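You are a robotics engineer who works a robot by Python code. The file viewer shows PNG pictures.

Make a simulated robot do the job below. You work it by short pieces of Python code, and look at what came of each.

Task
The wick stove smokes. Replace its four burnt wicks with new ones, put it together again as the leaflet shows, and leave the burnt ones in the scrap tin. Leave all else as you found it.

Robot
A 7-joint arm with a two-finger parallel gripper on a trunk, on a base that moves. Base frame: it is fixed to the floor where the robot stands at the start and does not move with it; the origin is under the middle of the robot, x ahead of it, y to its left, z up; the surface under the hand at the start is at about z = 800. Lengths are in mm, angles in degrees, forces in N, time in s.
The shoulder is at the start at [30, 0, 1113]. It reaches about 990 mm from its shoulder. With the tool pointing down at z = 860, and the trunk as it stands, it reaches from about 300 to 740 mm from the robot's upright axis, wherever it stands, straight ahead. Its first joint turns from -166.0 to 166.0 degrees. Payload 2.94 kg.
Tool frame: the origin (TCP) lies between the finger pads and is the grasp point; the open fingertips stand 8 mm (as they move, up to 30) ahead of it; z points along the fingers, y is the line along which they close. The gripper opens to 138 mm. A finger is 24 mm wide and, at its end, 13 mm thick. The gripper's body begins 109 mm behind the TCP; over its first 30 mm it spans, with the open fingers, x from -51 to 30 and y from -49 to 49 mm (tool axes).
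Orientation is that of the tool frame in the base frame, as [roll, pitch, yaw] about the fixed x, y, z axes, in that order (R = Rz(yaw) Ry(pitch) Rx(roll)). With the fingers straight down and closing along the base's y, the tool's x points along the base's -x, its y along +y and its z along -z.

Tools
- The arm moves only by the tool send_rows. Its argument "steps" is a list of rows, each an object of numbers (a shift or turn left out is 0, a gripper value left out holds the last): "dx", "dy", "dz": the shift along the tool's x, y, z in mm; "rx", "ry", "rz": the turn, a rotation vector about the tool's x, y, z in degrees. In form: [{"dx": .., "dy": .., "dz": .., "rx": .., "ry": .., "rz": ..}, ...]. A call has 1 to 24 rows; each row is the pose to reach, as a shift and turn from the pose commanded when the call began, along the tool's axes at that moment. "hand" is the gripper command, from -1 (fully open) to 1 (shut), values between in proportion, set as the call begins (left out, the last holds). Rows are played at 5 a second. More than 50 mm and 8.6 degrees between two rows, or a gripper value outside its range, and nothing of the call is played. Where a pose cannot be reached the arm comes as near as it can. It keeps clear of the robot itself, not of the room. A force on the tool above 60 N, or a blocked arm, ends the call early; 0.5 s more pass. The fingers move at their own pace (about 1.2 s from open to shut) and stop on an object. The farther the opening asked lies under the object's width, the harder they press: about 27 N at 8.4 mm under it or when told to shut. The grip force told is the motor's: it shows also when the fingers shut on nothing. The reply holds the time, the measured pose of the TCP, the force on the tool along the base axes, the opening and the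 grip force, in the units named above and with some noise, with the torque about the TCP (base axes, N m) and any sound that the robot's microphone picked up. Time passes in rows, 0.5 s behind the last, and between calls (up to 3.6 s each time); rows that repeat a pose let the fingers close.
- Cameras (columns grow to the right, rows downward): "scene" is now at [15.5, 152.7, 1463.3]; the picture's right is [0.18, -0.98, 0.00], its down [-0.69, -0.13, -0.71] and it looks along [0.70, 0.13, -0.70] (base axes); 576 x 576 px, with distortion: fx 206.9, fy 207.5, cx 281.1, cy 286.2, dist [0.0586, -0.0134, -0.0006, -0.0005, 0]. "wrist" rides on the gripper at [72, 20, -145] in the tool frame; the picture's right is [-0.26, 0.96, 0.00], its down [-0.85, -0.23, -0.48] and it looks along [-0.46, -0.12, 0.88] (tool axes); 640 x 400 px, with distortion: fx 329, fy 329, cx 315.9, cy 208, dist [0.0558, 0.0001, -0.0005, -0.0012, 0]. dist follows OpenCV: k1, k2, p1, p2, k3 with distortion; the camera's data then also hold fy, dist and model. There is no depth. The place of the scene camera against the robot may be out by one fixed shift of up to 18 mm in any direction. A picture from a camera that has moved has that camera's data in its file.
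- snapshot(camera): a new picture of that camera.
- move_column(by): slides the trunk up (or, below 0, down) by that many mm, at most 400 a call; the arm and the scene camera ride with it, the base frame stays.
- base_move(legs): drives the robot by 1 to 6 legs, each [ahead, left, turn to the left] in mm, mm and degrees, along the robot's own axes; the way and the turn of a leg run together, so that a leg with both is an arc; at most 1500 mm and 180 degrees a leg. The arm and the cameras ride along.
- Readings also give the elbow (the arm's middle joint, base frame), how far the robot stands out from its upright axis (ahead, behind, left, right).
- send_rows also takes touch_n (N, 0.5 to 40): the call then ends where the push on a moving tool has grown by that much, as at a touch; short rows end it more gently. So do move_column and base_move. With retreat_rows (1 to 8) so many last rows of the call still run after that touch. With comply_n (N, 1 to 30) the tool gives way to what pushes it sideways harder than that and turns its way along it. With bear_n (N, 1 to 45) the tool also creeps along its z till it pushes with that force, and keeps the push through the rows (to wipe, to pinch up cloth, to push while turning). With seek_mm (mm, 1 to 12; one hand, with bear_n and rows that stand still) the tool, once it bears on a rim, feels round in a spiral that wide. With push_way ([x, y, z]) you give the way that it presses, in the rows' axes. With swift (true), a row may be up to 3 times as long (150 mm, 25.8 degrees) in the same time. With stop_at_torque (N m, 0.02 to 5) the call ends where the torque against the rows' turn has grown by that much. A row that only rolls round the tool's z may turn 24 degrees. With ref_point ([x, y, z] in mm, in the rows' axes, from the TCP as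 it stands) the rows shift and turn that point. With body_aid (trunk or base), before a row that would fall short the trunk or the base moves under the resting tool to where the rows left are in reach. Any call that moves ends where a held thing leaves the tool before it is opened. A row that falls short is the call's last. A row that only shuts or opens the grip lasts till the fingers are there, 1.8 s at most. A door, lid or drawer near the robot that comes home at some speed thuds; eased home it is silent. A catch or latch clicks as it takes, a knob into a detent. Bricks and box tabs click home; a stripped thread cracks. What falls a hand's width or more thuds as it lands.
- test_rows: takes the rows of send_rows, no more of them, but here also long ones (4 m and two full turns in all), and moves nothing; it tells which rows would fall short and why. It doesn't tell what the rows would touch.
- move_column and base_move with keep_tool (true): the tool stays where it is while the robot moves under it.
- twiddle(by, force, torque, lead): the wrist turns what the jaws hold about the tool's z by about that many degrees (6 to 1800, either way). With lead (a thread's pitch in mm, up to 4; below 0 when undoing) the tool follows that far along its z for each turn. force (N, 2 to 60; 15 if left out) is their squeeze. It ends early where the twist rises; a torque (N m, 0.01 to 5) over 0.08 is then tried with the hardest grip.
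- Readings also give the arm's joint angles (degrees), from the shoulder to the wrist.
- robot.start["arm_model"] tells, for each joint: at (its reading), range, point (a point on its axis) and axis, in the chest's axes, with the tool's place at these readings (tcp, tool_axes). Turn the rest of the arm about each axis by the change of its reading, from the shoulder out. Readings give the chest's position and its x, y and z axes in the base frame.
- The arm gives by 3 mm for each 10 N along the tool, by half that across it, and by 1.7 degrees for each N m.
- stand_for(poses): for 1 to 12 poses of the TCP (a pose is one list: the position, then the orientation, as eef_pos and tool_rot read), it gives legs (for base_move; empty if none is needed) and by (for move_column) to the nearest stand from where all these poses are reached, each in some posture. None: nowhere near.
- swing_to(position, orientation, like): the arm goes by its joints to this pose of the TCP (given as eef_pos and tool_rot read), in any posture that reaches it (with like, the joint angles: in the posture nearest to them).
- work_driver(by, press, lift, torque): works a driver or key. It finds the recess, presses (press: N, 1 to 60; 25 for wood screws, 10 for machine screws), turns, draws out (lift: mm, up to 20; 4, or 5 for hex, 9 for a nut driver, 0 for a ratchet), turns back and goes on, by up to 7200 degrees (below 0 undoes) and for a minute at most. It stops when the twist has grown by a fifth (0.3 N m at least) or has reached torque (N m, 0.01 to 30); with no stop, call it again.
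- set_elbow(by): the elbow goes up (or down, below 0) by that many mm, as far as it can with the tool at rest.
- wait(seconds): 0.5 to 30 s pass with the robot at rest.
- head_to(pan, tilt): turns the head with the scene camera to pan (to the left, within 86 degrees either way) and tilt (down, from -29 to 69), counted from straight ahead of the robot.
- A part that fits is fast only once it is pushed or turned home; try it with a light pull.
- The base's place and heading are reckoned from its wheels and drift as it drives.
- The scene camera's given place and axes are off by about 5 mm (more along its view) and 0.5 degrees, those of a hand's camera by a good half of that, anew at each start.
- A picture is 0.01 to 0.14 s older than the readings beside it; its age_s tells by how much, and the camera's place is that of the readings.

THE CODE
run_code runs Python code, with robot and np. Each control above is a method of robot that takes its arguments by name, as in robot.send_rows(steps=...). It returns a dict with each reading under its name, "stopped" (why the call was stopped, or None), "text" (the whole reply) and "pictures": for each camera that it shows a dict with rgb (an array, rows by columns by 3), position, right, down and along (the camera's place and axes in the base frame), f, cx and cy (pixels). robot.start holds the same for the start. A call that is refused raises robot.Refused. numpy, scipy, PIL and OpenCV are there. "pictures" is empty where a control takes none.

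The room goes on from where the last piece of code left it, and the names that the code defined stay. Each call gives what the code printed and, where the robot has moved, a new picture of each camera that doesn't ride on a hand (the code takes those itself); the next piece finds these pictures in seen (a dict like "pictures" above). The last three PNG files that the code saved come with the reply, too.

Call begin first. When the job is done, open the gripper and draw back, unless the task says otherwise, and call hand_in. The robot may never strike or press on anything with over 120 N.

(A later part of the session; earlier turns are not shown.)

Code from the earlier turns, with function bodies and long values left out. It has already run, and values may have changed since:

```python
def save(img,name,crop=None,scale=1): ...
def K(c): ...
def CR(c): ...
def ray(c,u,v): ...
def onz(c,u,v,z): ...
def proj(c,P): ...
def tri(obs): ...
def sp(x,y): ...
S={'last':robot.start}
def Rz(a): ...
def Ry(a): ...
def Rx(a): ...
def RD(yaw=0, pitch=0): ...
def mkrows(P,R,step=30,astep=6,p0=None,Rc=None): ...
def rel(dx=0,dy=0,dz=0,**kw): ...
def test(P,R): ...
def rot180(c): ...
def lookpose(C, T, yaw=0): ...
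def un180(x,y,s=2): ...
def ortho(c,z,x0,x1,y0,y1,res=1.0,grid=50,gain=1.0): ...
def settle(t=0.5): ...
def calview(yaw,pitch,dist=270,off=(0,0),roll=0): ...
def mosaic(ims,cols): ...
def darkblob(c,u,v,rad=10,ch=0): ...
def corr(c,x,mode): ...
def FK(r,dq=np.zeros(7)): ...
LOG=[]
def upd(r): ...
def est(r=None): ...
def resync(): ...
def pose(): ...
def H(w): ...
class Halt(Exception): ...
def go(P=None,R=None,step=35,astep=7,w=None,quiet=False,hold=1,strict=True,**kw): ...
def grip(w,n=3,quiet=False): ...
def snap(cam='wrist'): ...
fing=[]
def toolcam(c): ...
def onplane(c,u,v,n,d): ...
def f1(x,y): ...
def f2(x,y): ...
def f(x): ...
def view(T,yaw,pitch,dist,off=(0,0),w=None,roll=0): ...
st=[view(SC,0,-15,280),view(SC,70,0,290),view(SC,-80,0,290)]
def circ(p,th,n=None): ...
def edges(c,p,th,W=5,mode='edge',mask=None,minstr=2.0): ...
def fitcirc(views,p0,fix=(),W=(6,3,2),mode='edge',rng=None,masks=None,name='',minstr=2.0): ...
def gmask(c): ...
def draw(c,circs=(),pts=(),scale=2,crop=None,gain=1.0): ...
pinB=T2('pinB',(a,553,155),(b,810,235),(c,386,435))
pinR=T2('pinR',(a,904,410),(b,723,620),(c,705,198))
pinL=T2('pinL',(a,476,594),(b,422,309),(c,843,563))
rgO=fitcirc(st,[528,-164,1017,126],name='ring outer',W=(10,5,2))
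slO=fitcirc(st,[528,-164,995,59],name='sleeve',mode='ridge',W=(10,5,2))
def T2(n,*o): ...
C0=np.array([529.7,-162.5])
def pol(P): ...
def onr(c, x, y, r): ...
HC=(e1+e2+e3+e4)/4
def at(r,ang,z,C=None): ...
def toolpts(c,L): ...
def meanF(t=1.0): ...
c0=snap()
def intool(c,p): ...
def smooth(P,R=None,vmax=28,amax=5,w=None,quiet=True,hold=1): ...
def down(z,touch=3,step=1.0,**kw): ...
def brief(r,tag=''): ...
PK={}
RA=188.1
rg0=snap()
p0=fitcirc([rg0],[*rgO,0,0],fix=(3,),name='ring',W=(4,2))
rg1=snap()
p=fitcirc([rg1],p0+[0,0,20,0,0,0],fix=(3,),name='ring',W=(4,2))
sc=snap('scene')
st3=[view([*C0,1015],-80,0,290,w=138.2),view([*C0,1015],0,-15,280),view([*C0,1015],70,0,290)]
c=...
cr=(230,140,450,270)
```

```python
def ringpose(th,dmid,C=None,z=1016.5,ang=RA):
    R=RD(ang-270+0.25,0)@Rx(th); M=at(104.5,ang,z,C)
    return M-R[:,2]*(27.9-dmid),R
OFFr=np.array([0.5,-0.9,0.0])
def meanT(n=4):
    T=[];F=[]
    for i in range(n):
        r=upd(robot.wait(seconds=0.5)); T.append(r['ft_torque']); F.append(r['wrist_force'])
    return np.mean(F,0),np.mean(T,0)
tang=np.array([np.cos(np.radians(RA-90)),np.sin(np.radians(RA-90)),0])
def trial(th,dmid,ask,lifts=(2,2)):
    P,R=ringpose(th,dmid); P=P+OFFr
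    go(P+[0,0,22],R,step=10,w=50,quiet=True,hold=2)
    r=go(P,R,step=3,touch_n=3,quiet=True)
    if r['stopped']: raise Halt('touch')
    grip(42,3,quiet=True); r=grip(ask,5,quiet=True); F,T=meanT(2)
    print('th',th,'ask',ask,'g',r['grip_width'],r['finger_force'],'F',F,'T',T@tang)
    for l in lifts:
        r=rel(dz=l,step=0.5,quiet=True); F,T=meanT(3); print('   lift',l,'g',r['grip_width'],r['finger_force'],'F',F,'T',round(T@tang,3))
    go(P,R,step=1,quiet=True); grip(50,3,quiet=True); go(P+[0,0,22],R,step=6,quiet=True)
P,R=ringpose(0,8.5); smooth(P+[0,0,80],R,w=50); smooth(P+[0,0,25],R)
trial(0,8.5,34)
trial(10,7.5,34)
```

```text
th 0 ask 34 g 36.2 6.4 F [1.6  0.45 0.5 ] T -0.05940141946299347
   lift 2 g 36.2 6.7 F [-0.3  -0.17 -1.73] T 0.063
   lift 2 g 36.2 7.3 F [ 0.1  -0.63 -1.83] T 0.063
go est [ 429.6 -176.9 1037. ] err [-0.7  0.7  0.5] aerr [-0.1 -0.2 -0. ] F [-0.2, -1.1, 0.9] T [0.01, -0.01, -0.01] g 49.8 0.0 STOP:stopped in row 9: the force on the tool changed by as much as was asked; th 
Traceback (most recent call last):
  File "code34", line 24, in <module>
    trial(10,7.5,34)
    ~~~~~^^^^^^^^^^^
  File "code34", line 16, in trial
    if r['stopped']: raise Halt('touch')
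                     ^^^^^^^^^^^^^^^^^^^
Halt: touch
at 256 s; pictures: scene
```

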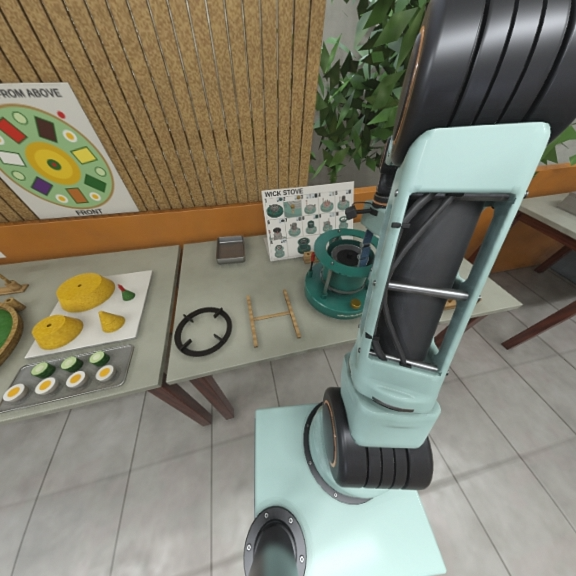

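```python
P,R=ringpose(10,6.0); go(P+OFFr+[0,0,22],R,step=5)
trial(10,6.0,34)
trial(10,6.0,31)
c=snap(); save(draw(c,[rgO],gain=1.3),'a.png')
```

```text
go est [ 430.3 -178.1 1060.3] err [-0.2 -0.5  0.2] aerr [-0.1 -0.2 -0. ] F [0.0, -0.2, 0.0] T [0.01, -0.04, -0.01] g 49.8 0.0  
th 10 ask 34 g 36.8 5.6 F [ 0.25  0.3  -0.05] T 0.025455097602601853
   lift 2 g 36.8 4.8 F [ 0.87 -0.2  -1.63] T 0.039
   lift 2 g 36.8 6.0 F [ 0.4  0.  -2.6] T 0.082
th 10 ask 31 g 36.6 15.5 F [ 0.6 -0.7  0.1] T 0.02756861608166559
   lift 2 g 36.6 14.8 F [-0.43  0.2  -3.27] T 0.22
   lift 2 g 36.6 15.1 F [-0.13  0.2  -2.63] T 0.266
at 286 s; pictures: scene, a.png
```

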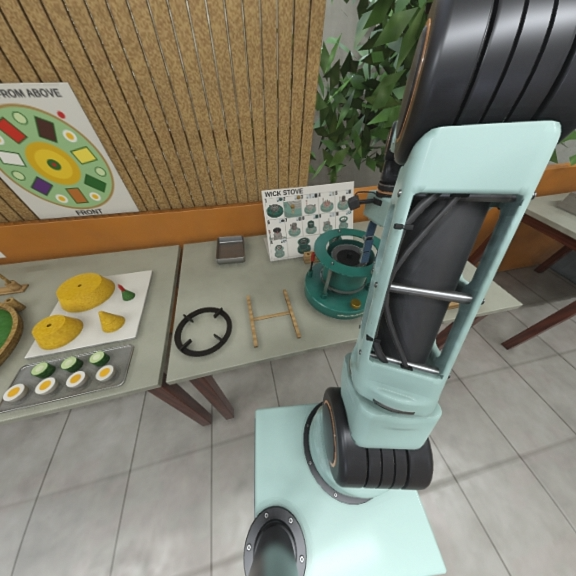

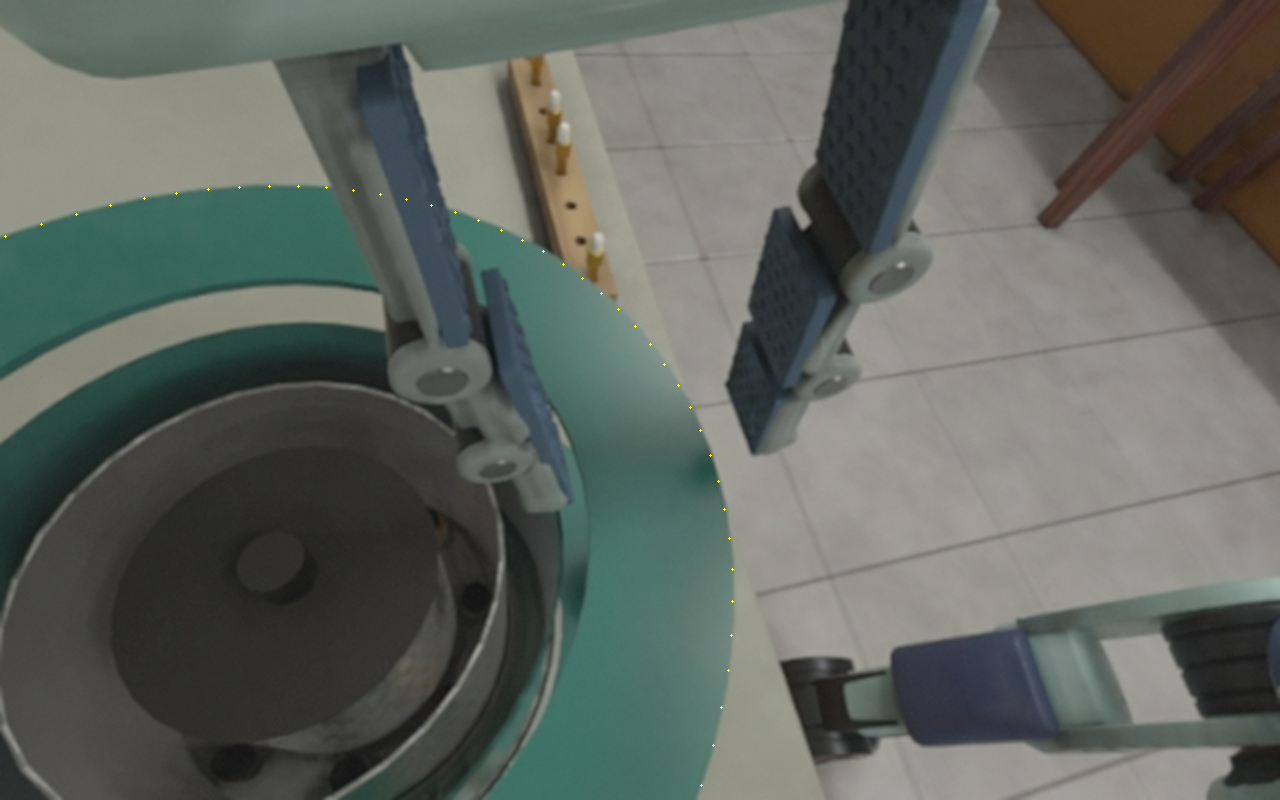

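```python
Prg,Rrg=ringpose(10,6.3); Prg=Prg+OFFr
go(Prg+[0,0,15],Rrg,step=5,quiet=True,hold=2)
r=go(Prg,Rrg,step=2,touch_n=3)
grip(42,3,quiet=True); grip(34,3,quiet=True); grip(0,5)
rg0=snap(); p0=fitcirc([rg0],[*rgO,0,0],fix=(3,),name='ring',W=(4,2)); print(intool(rg0,p0))
rel(dz=5,step=0.5,quiet=True); print(meanT(3))
# captive shake test
for k in range(2):
    upd(robot.send_rows(steps=[dict(dz=float(v)) for v in (2,-2,2,-2,2,-2,0,0)]))
print(meanT(3))
c=snap(); p=fitcirc([c],p0+[0,0,4,0,0,0],fix=(3,),name='ring',W=(4,2)); print(intool(c,p))
save(draw(c,[p],gain=1.3),'a.png')
```

```text
go est [ 429.9 -178.  1038.4] err [-0.6 -0.4  0.6] aerr [ 0.1  0.1 -0.1] F [0.5, 0.0, -0.2] T [0.02, -0.02, -0.03] g 49.9 0.1  
grip est [ 430.1 -178.  1038.7] err [-0.3 -0.4  1. ] aerr [ 0.1  0.1 -0.1] F [0.0, 0.3, 0.8] T [-0.03, 0.0, -0.01] g 36.2 25.2  mean force: [-0.41, 0.09, 0.54]
ring [ 529.64 -163.51 1020.77  125.51    0.94    0.38] n 44 inl 39 med 0.18
(array([ -0.08, 102.29,   0.14]), array([-0.87, -9.8 ]))
(array([ 0.4 ,  0.93, -2.77]), array([-0.03,  0.27, -0.02]))
(array([ 0.2 , -0.4 , -3.13]), array([-0.05,  0.29,  0.02]))
ring [ 529.55 -163.02 1021.66  125.51    0.21    0.66] n 41 inl 37 med 0.24
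(array([ -0.2 , 101.7 ,   1.78]), array([-0.2 , -9.95]))
at 302 s; pictures: scene, a.png
```

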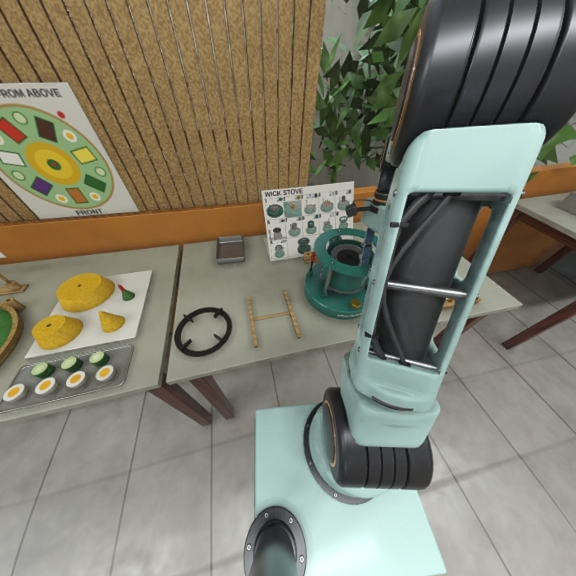

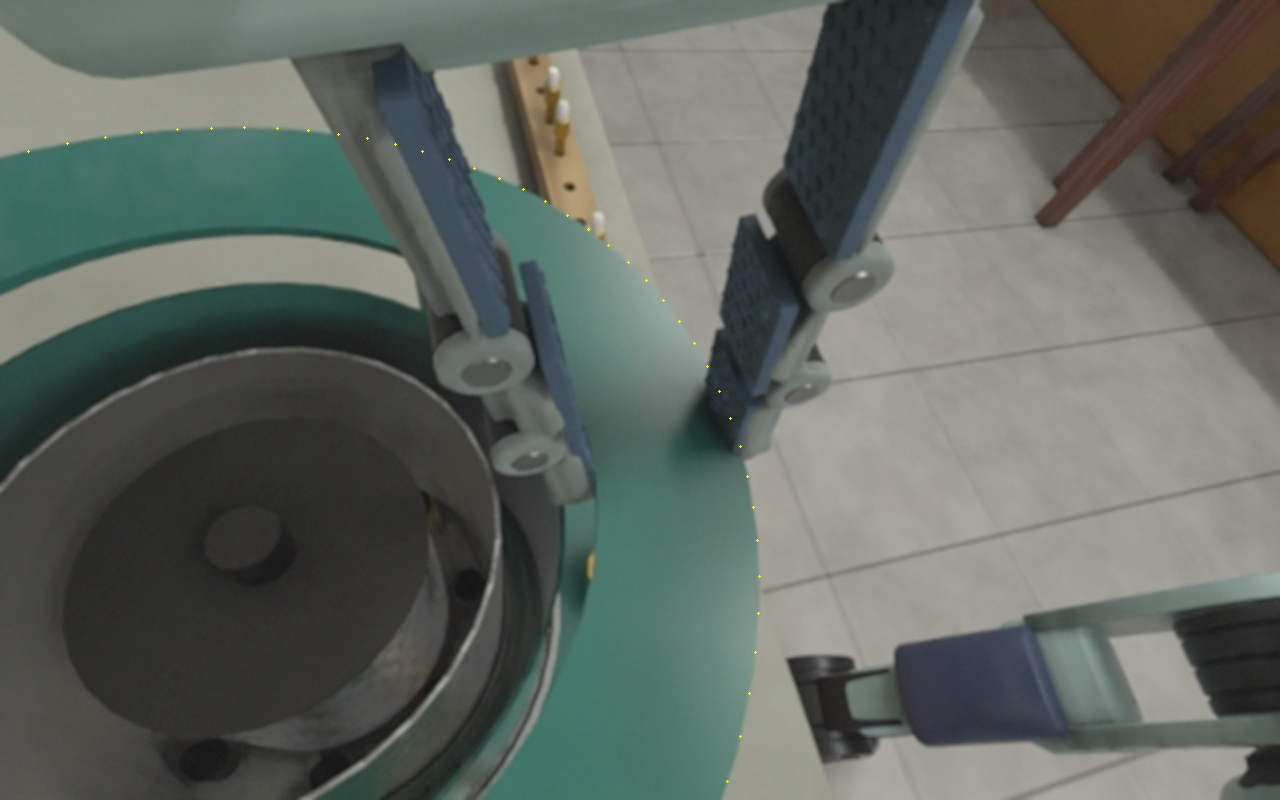

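```python
def outline_shift(ca,pa,cb,W=4,mode='edge'):
    th=np.radians(np.arange(0,360,3.)); cb2=dict(ca,rgb=cb['rgb'])
    ea={round(t,4):(uv,n) for t,uv,n in edges(ca,pa,th,2,mode)}; eb={round(t,4):uv for t,uv,n in edges(cb2,pa,th,W,mode)}
    return np.array([(np.degrees(t),(eb[t]-ea[t][0])@ea[t][1]) for t in ea if t in eb])
rg1,p1=c,p
print(outline_shift(rg0,p0,rg1).T)
smooth(pose()[0]+[0,0,14],vmax=2); c=snap(); print(meanT(2)); print(outline_shift(rg1,p1,c)[:,1])
smooth(pose()[0]+[0,0,30],vmax=4); c=snap(); print(meanT(2)); print(outline_shift(rg1,p1,c)[:,1])
save(draw(c,gain=1.3),'a.png')
```

```text
[[150.   153.   156.   159.   162.   165.   168.   171.   174.   177.   180.   183.   195.   201.   204.   207.   210.   213.   216.   219.   222.
  225.   228.   231.   234.   237.   240.   243.   249.   255.   264.   267.   270.   273.   276.   279.   282.   285.   288.   291.   294.   297.
  300.  ]
 [ -0.25   0.     0.     0.     0.     0.     0.     0.     0.     0.     0.     0.     0.     0.     0.25  -0.25   0.     0.     0.     0.5    1.5
    1.75   0.     2.5    0.    -0.25   0.     0.     0.    -0.25   0.5    0.     0.     0.     0.     0.     0.     0.     0.    -0.25  -0.25  -0.25
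   -0.25]]
smooth est [ 430.4 -177.6 1057.2] err [-0.   0.   0.5] aerr [-0.1 -0.1 -0. ] F [-0.8, 0.5, 0.2] T [0.01, 0.0, 0.0] g 0.1 20.1 STOP:stopped in row 12: the held thing left the tool; the commanded pose is now  
Traceback (most recent call last):
  File "code37", line 8, in <module>
    smooth(pose()[0]+[0,0,14],vmax=2); c=snap(); print(meanT(2)); print(outline_shift(rg1,p1,c)[:,1])
    ~~~~~~^^^^^^^^^^^^^^^^^^^^^^^^^^^
  File "code27", line 17, in smooth
    if r['stopped'] or short: resync(); raise Halt(r['text'])
                                        ^^^^^^^^^^^^^^^^^^^^^
Halt: time_s: 304.5
eef_pos: [430.7, -177.8, 1057.4]
tool_rot: [-170.1, 0.1, 98.4]
wrist_force: [-0.8, 0.5, 0.2]
ft_torque: [0.01, 0.0, 0.0]
grip_width: 0.1
finger_force: 20.1
joint angles: [5.4, 19.3, -19.5, 96.5, 1.0, 73.5, 57.1]
elbow: [177.7, -24.1, 1438.7]
joints allow a turn about the tool's z of: [170.0, -240.0]
trunk travel left (down, up): [-332.0, 121.0]
robot x, y, heading: [-1.3, 2.7, -0.1]
stands out: [528.0, 283.0, 283.0, 283.0]
chest position: [-0.1, 0.6, 1111.4]
chest axes: [[1.0, 0.0, 0.0], [0.0, 1.0, 0.0], [0.0, 0.0, 1.0]]
head pan, tilt: [-4.9, 48.0]
stopped in row 12: the held thing left the tool; the commanded pose is now the measured one
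at 305 s; pictures: scene
```

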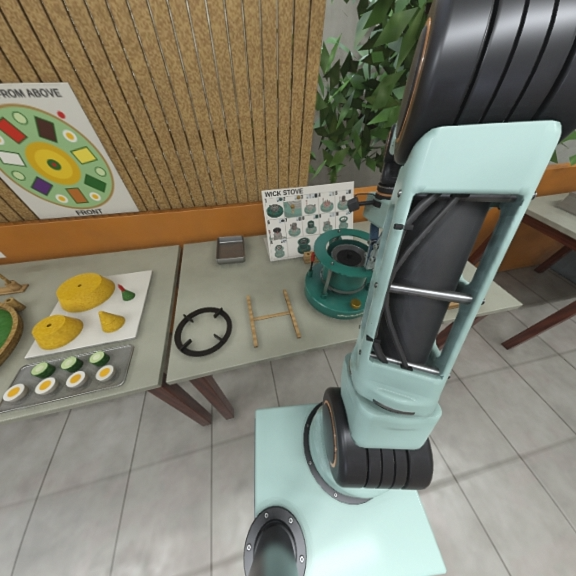

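```python
c=snap(); save(draw(c,[rgO],gain=1.3),'a.png')
go(pose()[0]+[0,0,50],step=12,quiet=True)
st3=[view([*C0,1015],-80,0,290,w=138.2),view([*C0,1015],0,-15,280)]
rgO3=fitcirc(st3,[*rgO,0,0],name='ring outer',W=(6,4,2))
for c,n in zip(st3,'bc'): save(draw(c,[rgO],[pinB,pinL,pinR],gain=1.3),n+'.png')
for r in LOG[-16:]: print(r['time_s'],r['eef_pos'],r['wrist_force'],r['ft_torque'],r['grip_width'],r['finger_force'],r['chest position'][2])
```

```text
ring outer [ 528.5  -161.66 1018.77  125.29   -0.14    0.26] n 196 inl 193 med 0.23
290.3 [429.7, -178.6, 1040.0] [0.2, -0.4, 0.1] [-0.02, -0.01, -0.04] 42.0 0.0 1111.4
291.3 [429.7, -178.6, 1040.0] [0.0, -0.1, -0.1] [-0.01, -0.01, 0.0] 36.2 5.7 1111.4
292.7 [429.7, -178.6, 1040.0] [0.0, 0.3, 0.8] [-0.03, 0.0, -0.01] 36.2 25.2 1111.4
295.0 [431.4, -179.5, 1042.1] [0.6, 1.0, -3.5] [-0.08, 0.29, 0.01] 36.2 25.2 1111.4
295.5 [431.4, -179.6, 1042.1] [0.1, 0.6, -2.3] [-0.02, 0.26, -0.01] 36.2 25.2 1111.4
296.0 [431.4, -179.6, 1042.1] [0.9, 0.7, -3.0] [-0.02, 0.29, -0.03] 36.2 25.6 1111.4
296.5 [431.4, -179.6, 1042.1] [0.2, 1.5, -3.0] [-0.05, 0.26, -0.02] 36.2 25.5 1111.4
298.2 [431.8, -178.2, 1043.2] [-0.2, 0.6, -2.8] [-0.06, 0.29, 0.01] 36.2 25.1 1111.4
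300.0 [431.5, -178.0, 1043.1] [0.1, 0.3, -3.4] [-0.05, 0.26, -0.02] 36.2 24.9 1111.4
300.5 [431.4, -178.0, 1043.1] [0.6, -0.3, -3.0] [-0.08, 0.3, 0.02] 36.2 25.0 1111.4
301.0 [431.4, -178.0, 1043.1] [0.0, -0.7, -3.0] [-0.04, 0.26, 0.03] 36.2 25.2 1111.4
301.5 [431.4, -178.0, 1043.1] [0.0, -0.2, -3.4] [-0.03, 0.31, 0.01] 36.2 25.9 1111.4
304.5 [430.7, -177.8, 1057.4] [-0.8, 0.5, 0.2] [0.01, 0.0, 0.0] 0.1 20.1 1111.4
306.2 [429.8, -176.9, 1108.6] [-0.3, -0.7, -0.1] [-0.01, 0.01, -0.05] 0.1 20.4 1111.4
307.8 [535.3, -100.4, 1126.5] [0.4, 0.2, 0.0] [0.0, -0.02, 0.01] 137.9 0.1 1111.4
310.9 [502.0, -148.5, 1128.1] [0.5, 0.0, -0.2] [0.02, 0.0, -0.02] 137.9 0.0 1111.4
at 311 s; pictures: scene, a.png, b.png, c.png
```

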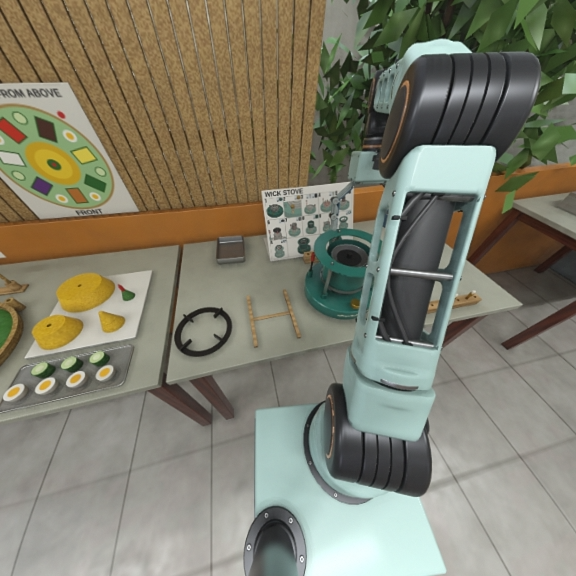

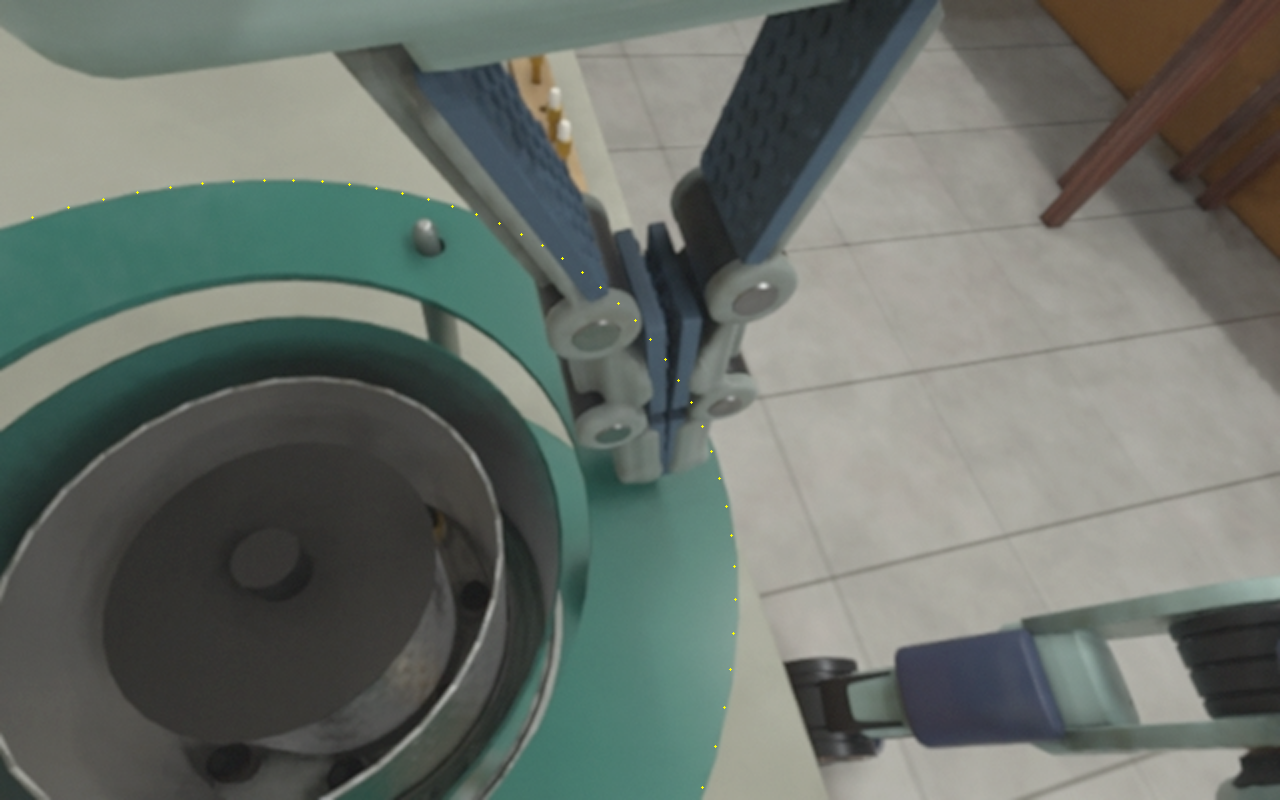

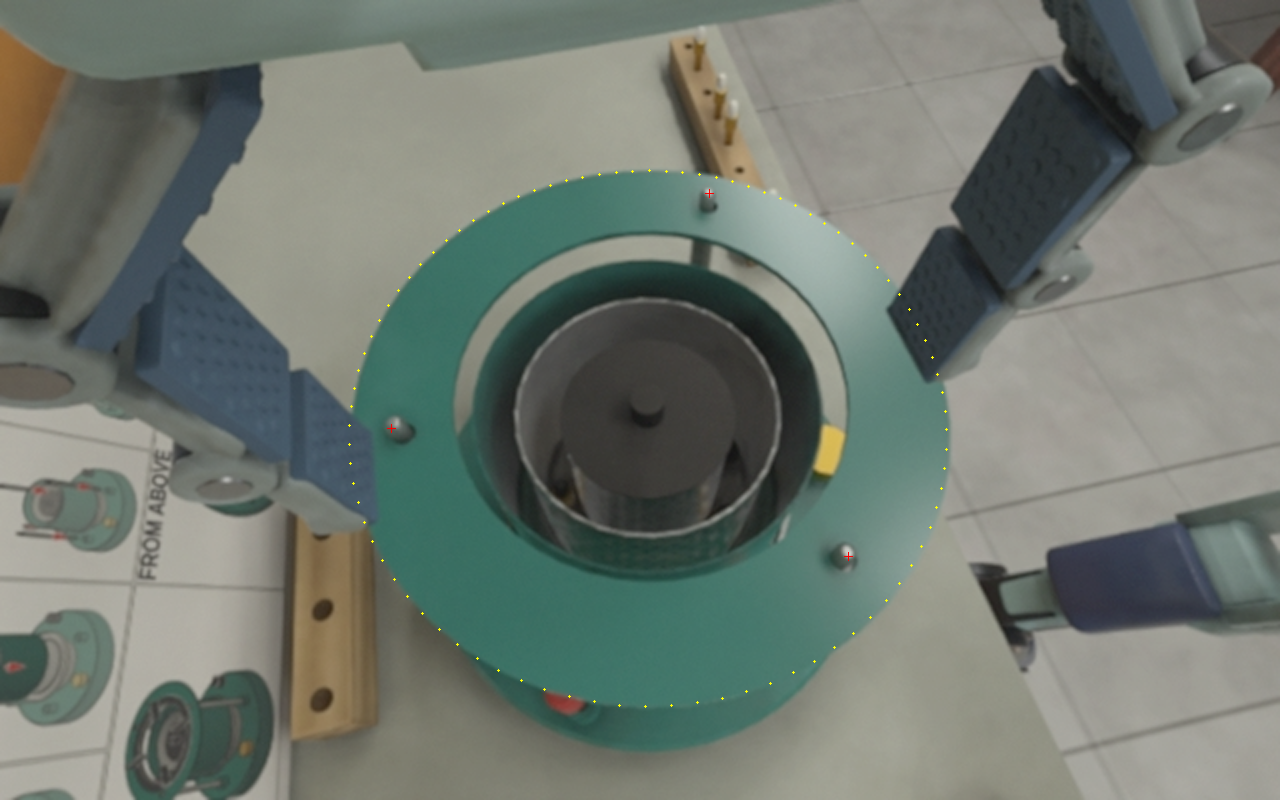

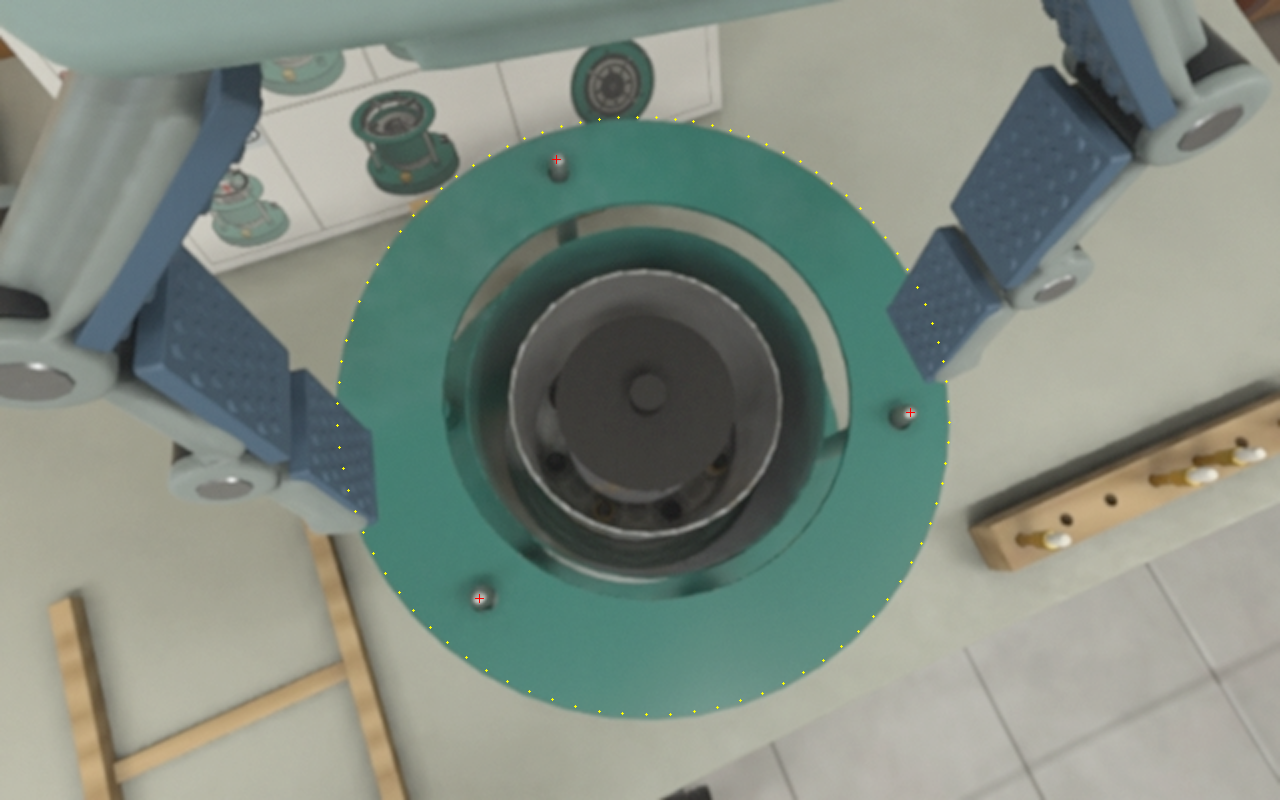

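```python
for r in LOG:
    if 200<r['time_s']<217: print(r['time_s'],r['eef_pos'][2],r['wrist_force'],r['ft_torque'],r['grip_width'],r['finger_force'])
Prg,Rrg=ringpose(7,7.5); Prg=Prg+OFFr+[-0.8,0.4,0]
smooth(Prg+[0,0,80],Rrg,w=50); smooth(Prg+[0,0,20],Rrg)
r=go(Prg,Rrg,step=2,touch_n=3)
grip(42,3,quiet=True); grip(34,3,quiet=True); grip(0,5)
rg0=snap(); p0=fitcirc([rg0],[*rgO,0,0],fix=(3,),name='ring',W=(4,2)); print(intool(rg0,p0))
rel(dz=5,step=0.5,quiet=True)
for i in range(8):
    r=upd(robot.wait(seconds=3)); c=snap(); d=outline_shift(rg0,p0,c)
    print(r['time_s'],r['wrist_force'],r['ft_torque'],r['grip_width'],r['finger_force'],np.median(d[:10,1]),np.median(d[-10:,1]))
    if r['grip_width']<20: break
save(draw(c,gain=1.3),'a.png')
```

```text
201.0 1038.0 [-0.4, 0.5, -0.9] [0.01, -0.01, -0.03] 53.9 0.1
202.0 1038.0 [-0.5, 0.1, 0.4] [-0.04, -0.01, 0.0] 44.9 0.0
203.0 1038.0 [0.2, 0.1, -0.2] [-0.02, -0.02, 0.0] 39.2 0.0
204.6 1038.0 [0.2, 0.7, 1.1] [-0.01, -0.01, -0.02] 36.5 26.8
205.6 1038.0 [0.1, 0.8, 0.0] [-0.02, -0.02, -0.04] 36.5 26.7
207.0 1039.6 [1.5, 0.1, -2.6] [-0.02, 0.21, -0.05] 36.5 26.4
208.0 1039.6 [1.8, 0.8, -2.5] [-0.03, 0.22, -0.01] 36.5 26.7
210.0 1045.4 [0.2, -0.4, -2.2] [-0.05, 0.33, -0.02] 36.5 26.5
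211.0 1045.4 [0.3, -0.1, -3.6] [-0.07, 0.31, -0.04] 36.5 27.6
213.5 1059.1 [0.1, 0.6, -2.6] [0.0, 0.3, -0.01] 36.5 27.1
214.5 1058.8 [-0.4, 0.4, -2.6] [-0.04, 0.31, -0.02] 36.5 26.9
216.2 1097.6 [0.6, -0.1, -0.5] [-0.01, -0.01, -0.01] 0.0 17.9
go est [ 428.2 -177.4 1036.2] err [-0.2 -0.  -0.5] aerr [ 0.1  0.1 -0.1] F [-0.4, 0.2, 0.6] T [0.03, 0.0, 0.01] g 49.9 0.2  
grip est [ 428.7 -177.3 1036.8] err [0.3 0.1 0. ] aerr [ 0.2 -0.  -0. ] F [0.2, 0.3, 0.5] T [-0.01, -0.03, 0.0] g 36.4 25.6  mean force: [0.41, 0.15, 0.06]
ring [ 528.93 -162.67 1019.99  125.51    0.53    0.23] n 45 inl 41 med 0.2
(array([ -0.16, 102.93,   4.9 ]), array([-0.39, -6.8 ]))
329.3 [1.3, 1.0, -3.2] [0.0, 0.25, -0.06] 36.4 25.4 0.0 0.0
332.3 [2.0, 0.9, -3.1] [-0.06, 0.29, -0.06] 36.4 25.1 0.0 0.0
335.3 [-0.4, 0.2, -2.6] [-0.05, 0.28, -0.11] 36.4 25.5 0.0 0.0
338.3 [1.0, 2.0, -2.5] [-0.05, 0.28, -0.08] 36.4 25.5 0.0 0.0
341.3 [1.2, 1.1, -2.3] [-0.03, 0.27, -0.07] 36.4 25.4 0.0 -0.1249999999999856
344.3 [0.8, 1.5, -2.2] [-0.01, 0.23, -0.1] 36.4 25.6 0.0 -0.12499999999999667
347.3 [2.2, 0.7, -3.0] [0.0, 0.26, -0.12] 36.4 25.6 0.0 -0.12499999999999667
350.3 [0.7, 1.3, -2.5] [-0.03, 0.26, -0.06] 36.4 25.8 0.0 -0.25000000000000633
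at 350 s; pictures: scene, a.png
```

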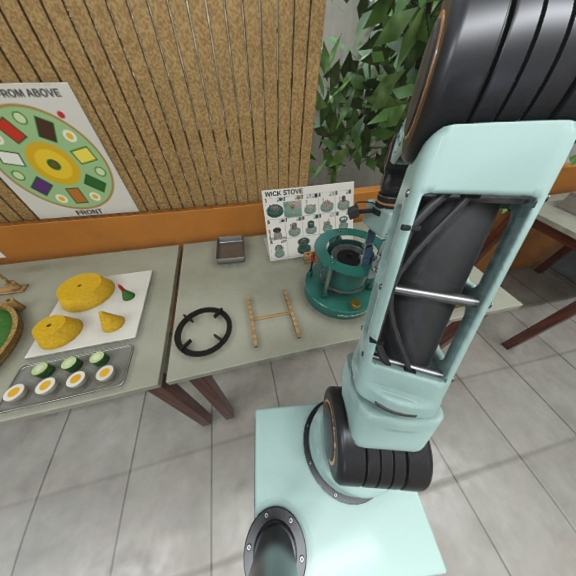

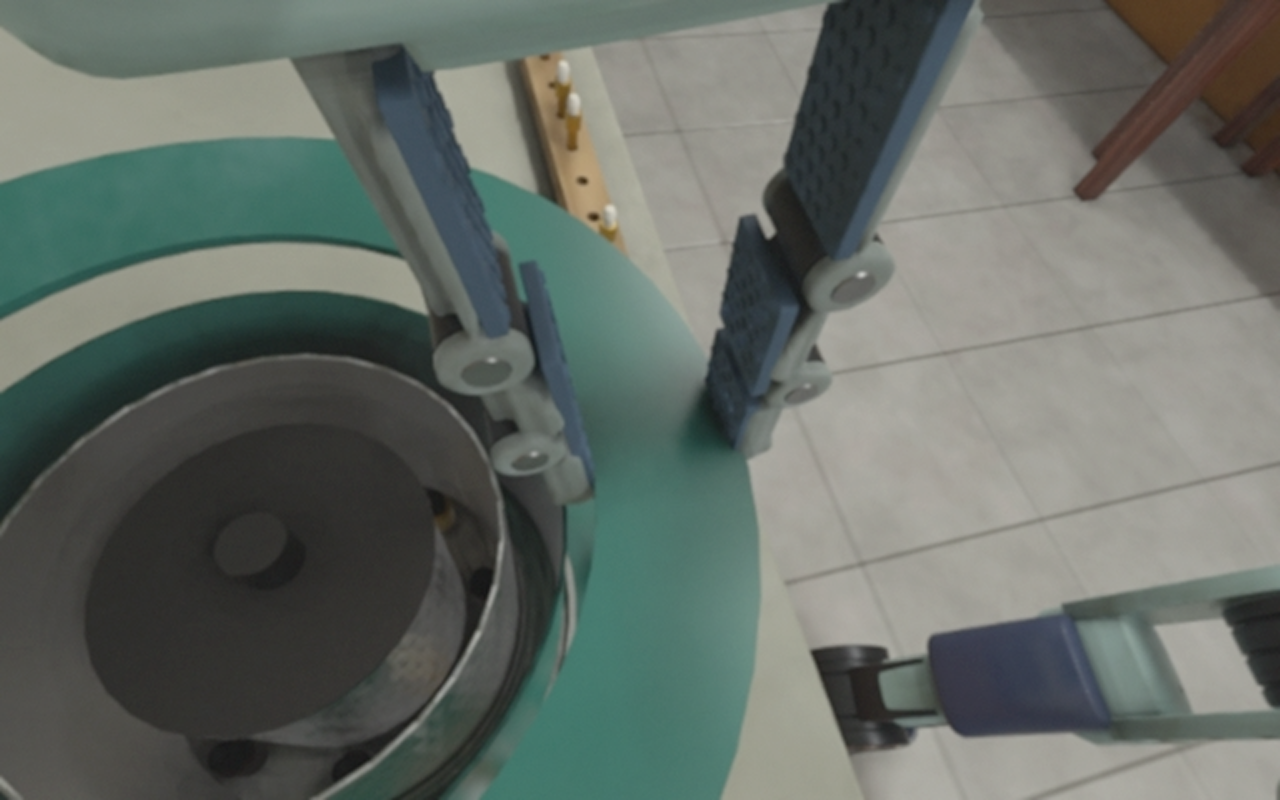

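```python
rel(0.5,0.5,0,quiet=True)
seq=[]
try:
    for i in range(11):
        rel(dz=1.5,step=0.5,quiet=True,hold=2); F,T=meanT(2); r=S['last']; c=snap(); seq.append(c); d=outline_shift(rg0,p0,c,W=8)
        print(r['time_s'],round(est()[0][2]-1036.8,1),F,T,r['grip_width'],r['finger_force'],np.round([np.median(d[:10,1]),np.median(d[-20:-10,1]),np.median(d[-10:,1])],2))
        if r['grip_width']<20: break
except Halt as e: print('halt'); c=snap()
save(draw(c,gain=1.3),'a.png')
```

```text
353.1 4.6 [ 0.75 -0.1  -4.  ] [-0.04  0.29  0.02] 36.4 25.2 [ 0.    0.   -0.38]
355.2 6.5 [ 0.    0.55 -3.75] [-0.04  0.31  0.  ] 36.4 25.3 [ 0.    0.   -0.38]
357.3 8.2 [-0.05 -0.5  -3.85] [-0.06  0.28  0.02] 36.4 25.0 [ 0.    0.   -0.38]
359.4 10.5 [ 0.2 -0.2 -2.9] [-0.03  0.27  0.01] 36.4 25.5 [ 0.    0.   -0.62]
361.7 11.3 [-0.5   0.8  -2.15] [-0.05  0.29 -0.02] 36.4 25.8 [ 0.    0.   -0.62]
363.8 13.2 [ 0.    0.   -2.65] [-0.05  0.28  0.01] 36.4 25.8 [ 0.    0.   -0.75]
365.9 13.9 [ 0.3   0.55 -3.7 ] [-0.04  0.28  0.  ] 36.4 25.6 [ 0.   -0.12 -0.75]
368.0 16.0 [ 0.25 -0.1  -3.5 ] [-0.07  0.28 -0.02] 36.4 24.7 [ 0.   -0.12 -0.75]
370.1 18.2 [-0.15 -0.3  -2.95] [-0.07  0.29  0.01] 36.4 25.3 [ 0.   -0.25 -0.87]
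372.2 18.5 [ 0.15  0.   -2.65] [-0.07  0.28 -0.01] 36.4 25.4 [ 0.   -0.25 -0.87]
374.3 20.7 [ 0.05 -0.3  -2.9 ] [-0.05  0.29  0.01] 36.4 25.4 [ 0.   -0.12 -0.88]
at 374 s; pictures: scene, a.png
```

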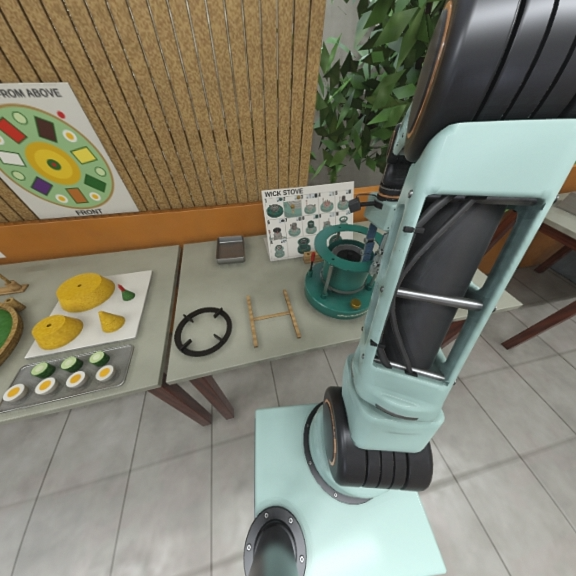

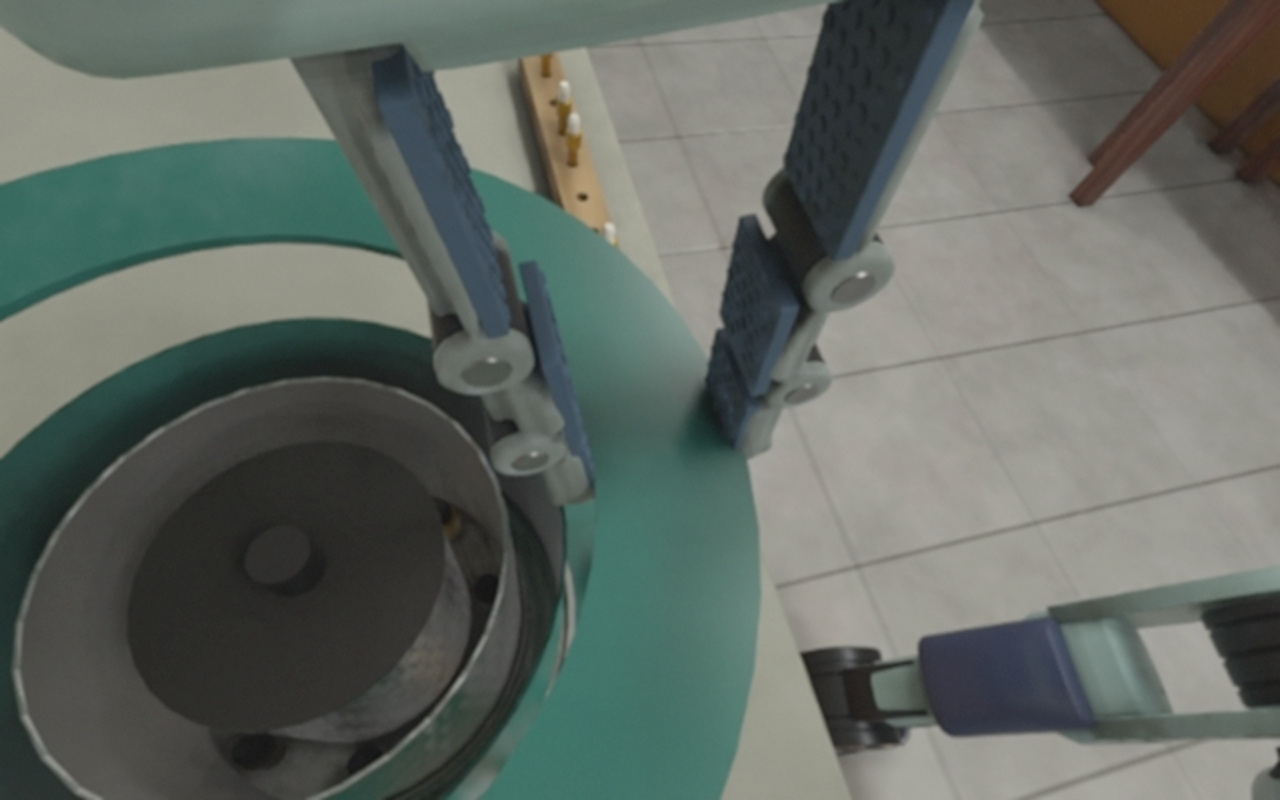

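```python
def chk(tag=''):
    F,T=meanT(1); r=S['last']; c=snap(); d=outline_shift(rg0,p0,c,W=8)
    print(tag,r['time_s'],np.round(est()[0],1),F,T,r['grip_width'],r['finger_force'],np.round([np.median(d[:10,1]),np.median(d[-20:-10,1]),np.median(d[-10:,1])],2))
    if r['grip_width']<20: raise Halt('lost')
    return c
rel(dz=-3,step=1,quiet=True); chk()
for k in range(2):
    rel(dz=8,step=8,quiet=True,hold=0); rel(dz=-8,step=8,quiet=True,hold=1); chk('vert')
for d in ([3,0,0],[-3,0,0],[0,3,0],[0,-3,0]):
    rel(*d,step=8,quiet=True,hold=0)
c=chk('horiz')
smooth(pose()[0]+[0,0,14],vmax=2); chk('smooth up')
smooth(pose()[0]+[0,0,-14],vmax=2); c=chk('smooth down')
```

```text
375.8 [ 429.2 -176.5 1054.6] [-0.2 -0.2 -2.9] [-0.02  0.3   0.  ] 36.4 26.0 [ 0.   -0.25 -1.  ]
vert 377.6 [ 428.7 -176.2 1055.1] [ 1.4 -0.6 -2. ] [-0.04  0.32 -0.02] 36.4 25.4 [ 0.   -0.12 -1.  ]
vert 379.2 [ 428.7 -176.5 1055.5] [-0.1  0.2 -2.5] [-0.05  0.32  0.  ] 36.4 25.6 [ 0.   -0.12 -1.13]
horiz 381.7 [ 427.9 -176.6 1055.8] [-0.1  0.  -2.5] [-0.08  0.32  0.01] 36.4 25.3 [ 0.   -0.12 -1.13]
smooth up 384.7 [ 428.7 -177.  1069.3] [-0.4 -0.8 -3.8] [-0.02  0.3   0.  ] 36.4 25.8 [ 0.   -0.25 -1.13]
smooth down 387.7 [ 428.9 -176.1 1055.5] [ 0.1  0.5 -2. ] [-0.03  0.28 -0.04] 36.4 24.9 [ 0.   -0.25 -1.13]
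at 388 s; pictures: scene
```

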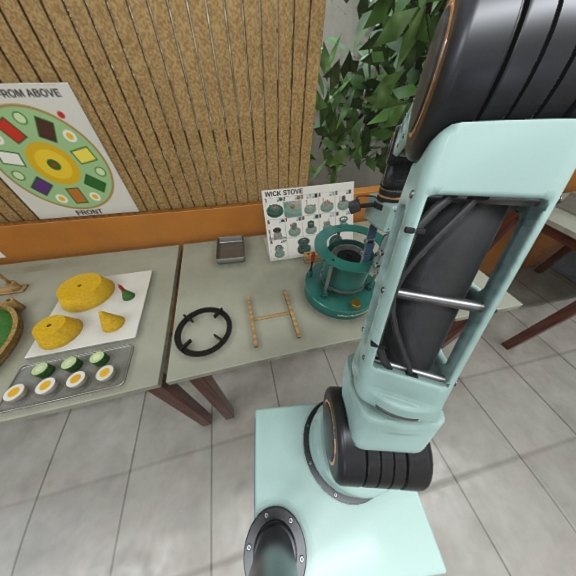

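```python
smooth(pose()[0]+[0,0,9],vmax=2)
dH=np.array([HC[0]-C0[0],HC[1]-C0[1],0])
smooth(pose()[0]+dH,vmax=9); chk('over')
P=pose()[0]; P[2]=Prg[2]-(1015-811.5)+15
smooth(P,vmax=8); c=chk('low')
save(draw(c,gain=1.3),'a.png')
```

```text
over 402.4 [ 330.5  101.9 1064.6] [ 0.   0.  -3.3] [-0.06  0.27  0.03] 36.4 25.3 [ 0.63 -0.25 -1.  ]
low 412.4 [330.5 103.  849. ] [-0.2 -1.1 -3.6] [-0.03  0.3   0.02] 36.4 25.6 [ 0.   -0.25 -1.25]
at 412 s; pictures: scene, a.png
```

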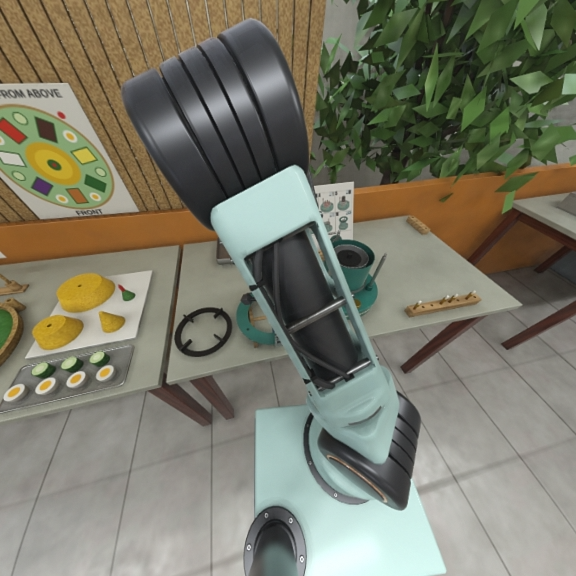

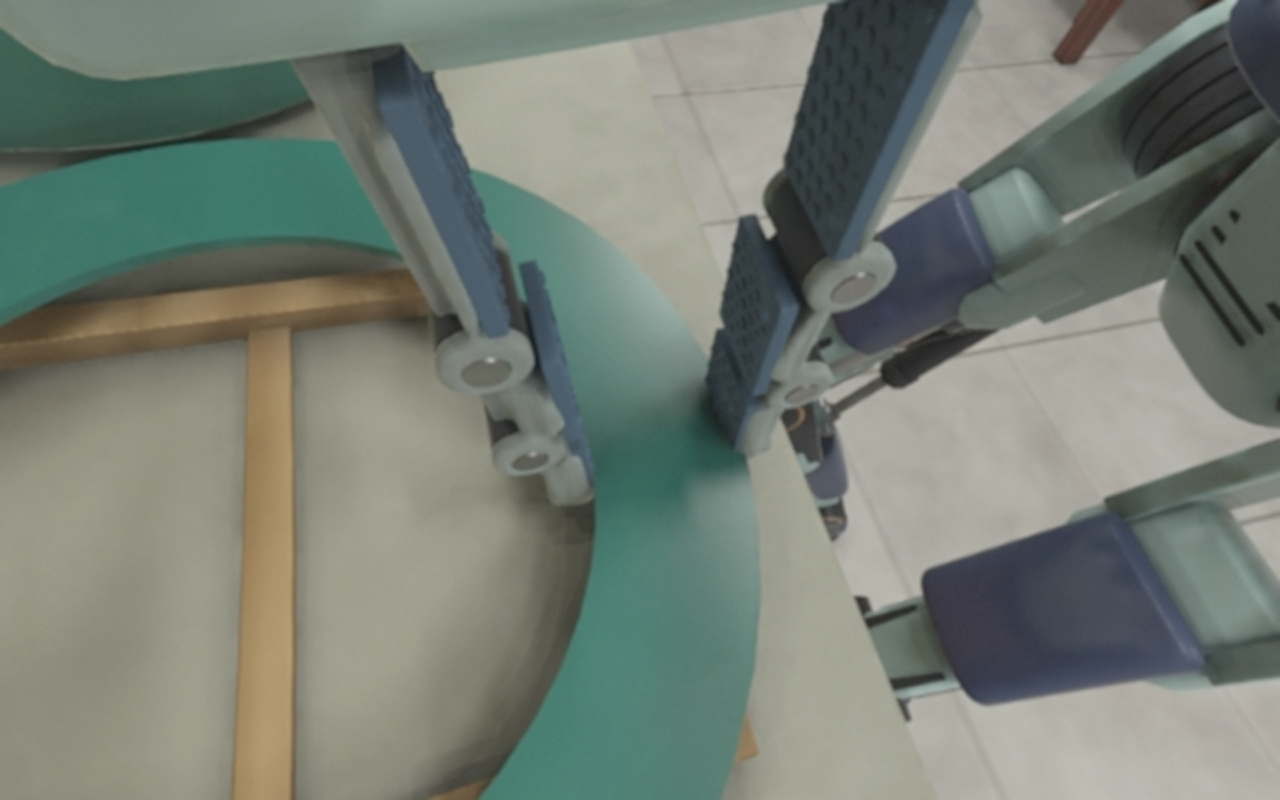

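```python
def lower_until(zmin,fz=-0.8,dz=0.7,zfast=None):
    if zfast is not None: smooth([*pose()[0][:2],zfast],vmax=2)
    while pose()[0][2]>zmin:
        rel(dz=-dz,step=1,quiet=True,hold=0); F,T=meanT(2); print(round(pose()[0][2],1),round(est()[0][2],1),F,T)
        if F[2]>fz: return True
    return False
lower_until(828,fz=-0.5,zfast=838)
```

```text
837.3 838.8 [-0.5  -0.2  -2.15] [-0.04  0.29  0.01]
836.6 838.0 [-0.1   0.4  -2.65] [-0.07  0.29  0.02]
835.9 837.0 [ 0.2  -0.15 -3.  ] [-0.05  0.3   0.01]
835.2 836.1 [ 0.3   0.25 -2.65] [-0.04  0.28 -0.01]
834.5 836.0 [ 0.45  0.4  -2.  ] [-0.05  0.12  0.01]
833.8 835.6 [ 0.1 -0.2 -1.1] [-0.1  -0.11 -0.01]
833.1 834.1 [ 0.2  -0.3  -0.55] [ 0.03 -0.15 -0.04]
832.4 834.2 [ 0.65  0.05 -0.85] [ 0.14 -0.08 -0.06]
831.7 833.2 [-0.9  -0.15  3.15] [ 0.02 -0.01 -0.01]
at 427 s; pictures: scene
```

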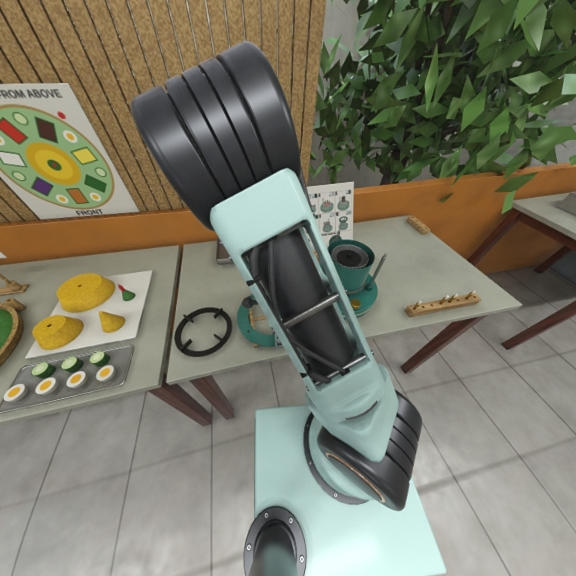

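```python
rel(dz=1.0,step=1,quiet=True)
PK['rg']=pose()[0]; print(PK['rg'],Prg)
grip(42,3); grip(50,3,quiet=True)
rel(dz=30,step=5,quiet=True)
smooth([340,110,1000],RD(-82,0),w=138.2)
v=[view([HC[0],HC[1],815],0,-15,300)]
rgP=fitcirc(v,[HC[0],HC[1],815,125.5],fix=(3,),name='parked ring',W=(6,3,2))
save(draw(v[0],[rgP],gain=1.2),'a.png')
smooth([400,100,1125],RD(0,-5))
st4=[view([*C0,990],0,-10,300),view([*C0,990],-70,5,320),view([*C0,990],70,5,320)]
save(draw(st4[1],[],[pinB,pinL,pinR],gain=1.3),'b.png'); save(draw(st4[2],[],[pinB,pinL,pinR],gain=1.3),'c.png')
```

```text
[330.73 103.04 832.7 ] [ 428.4  -177.36 1036.75]
grip est [330.2 103.1 832.5] err [-0.5  0.1 -0.2] aerr [ 0.2 -0.3  0.1] F [0.3, -0.5, 0.9] T [-0.01, -0.01, 0.03] g 41.7 0.1  mean force: [0.08, -0.18, 0.3]
parked ring [430.09 117.91 815.33 125.5 ] n 104 inl 104 med 0.03
at 449 s; pictures: scene, a.png, b.png, c.png
```

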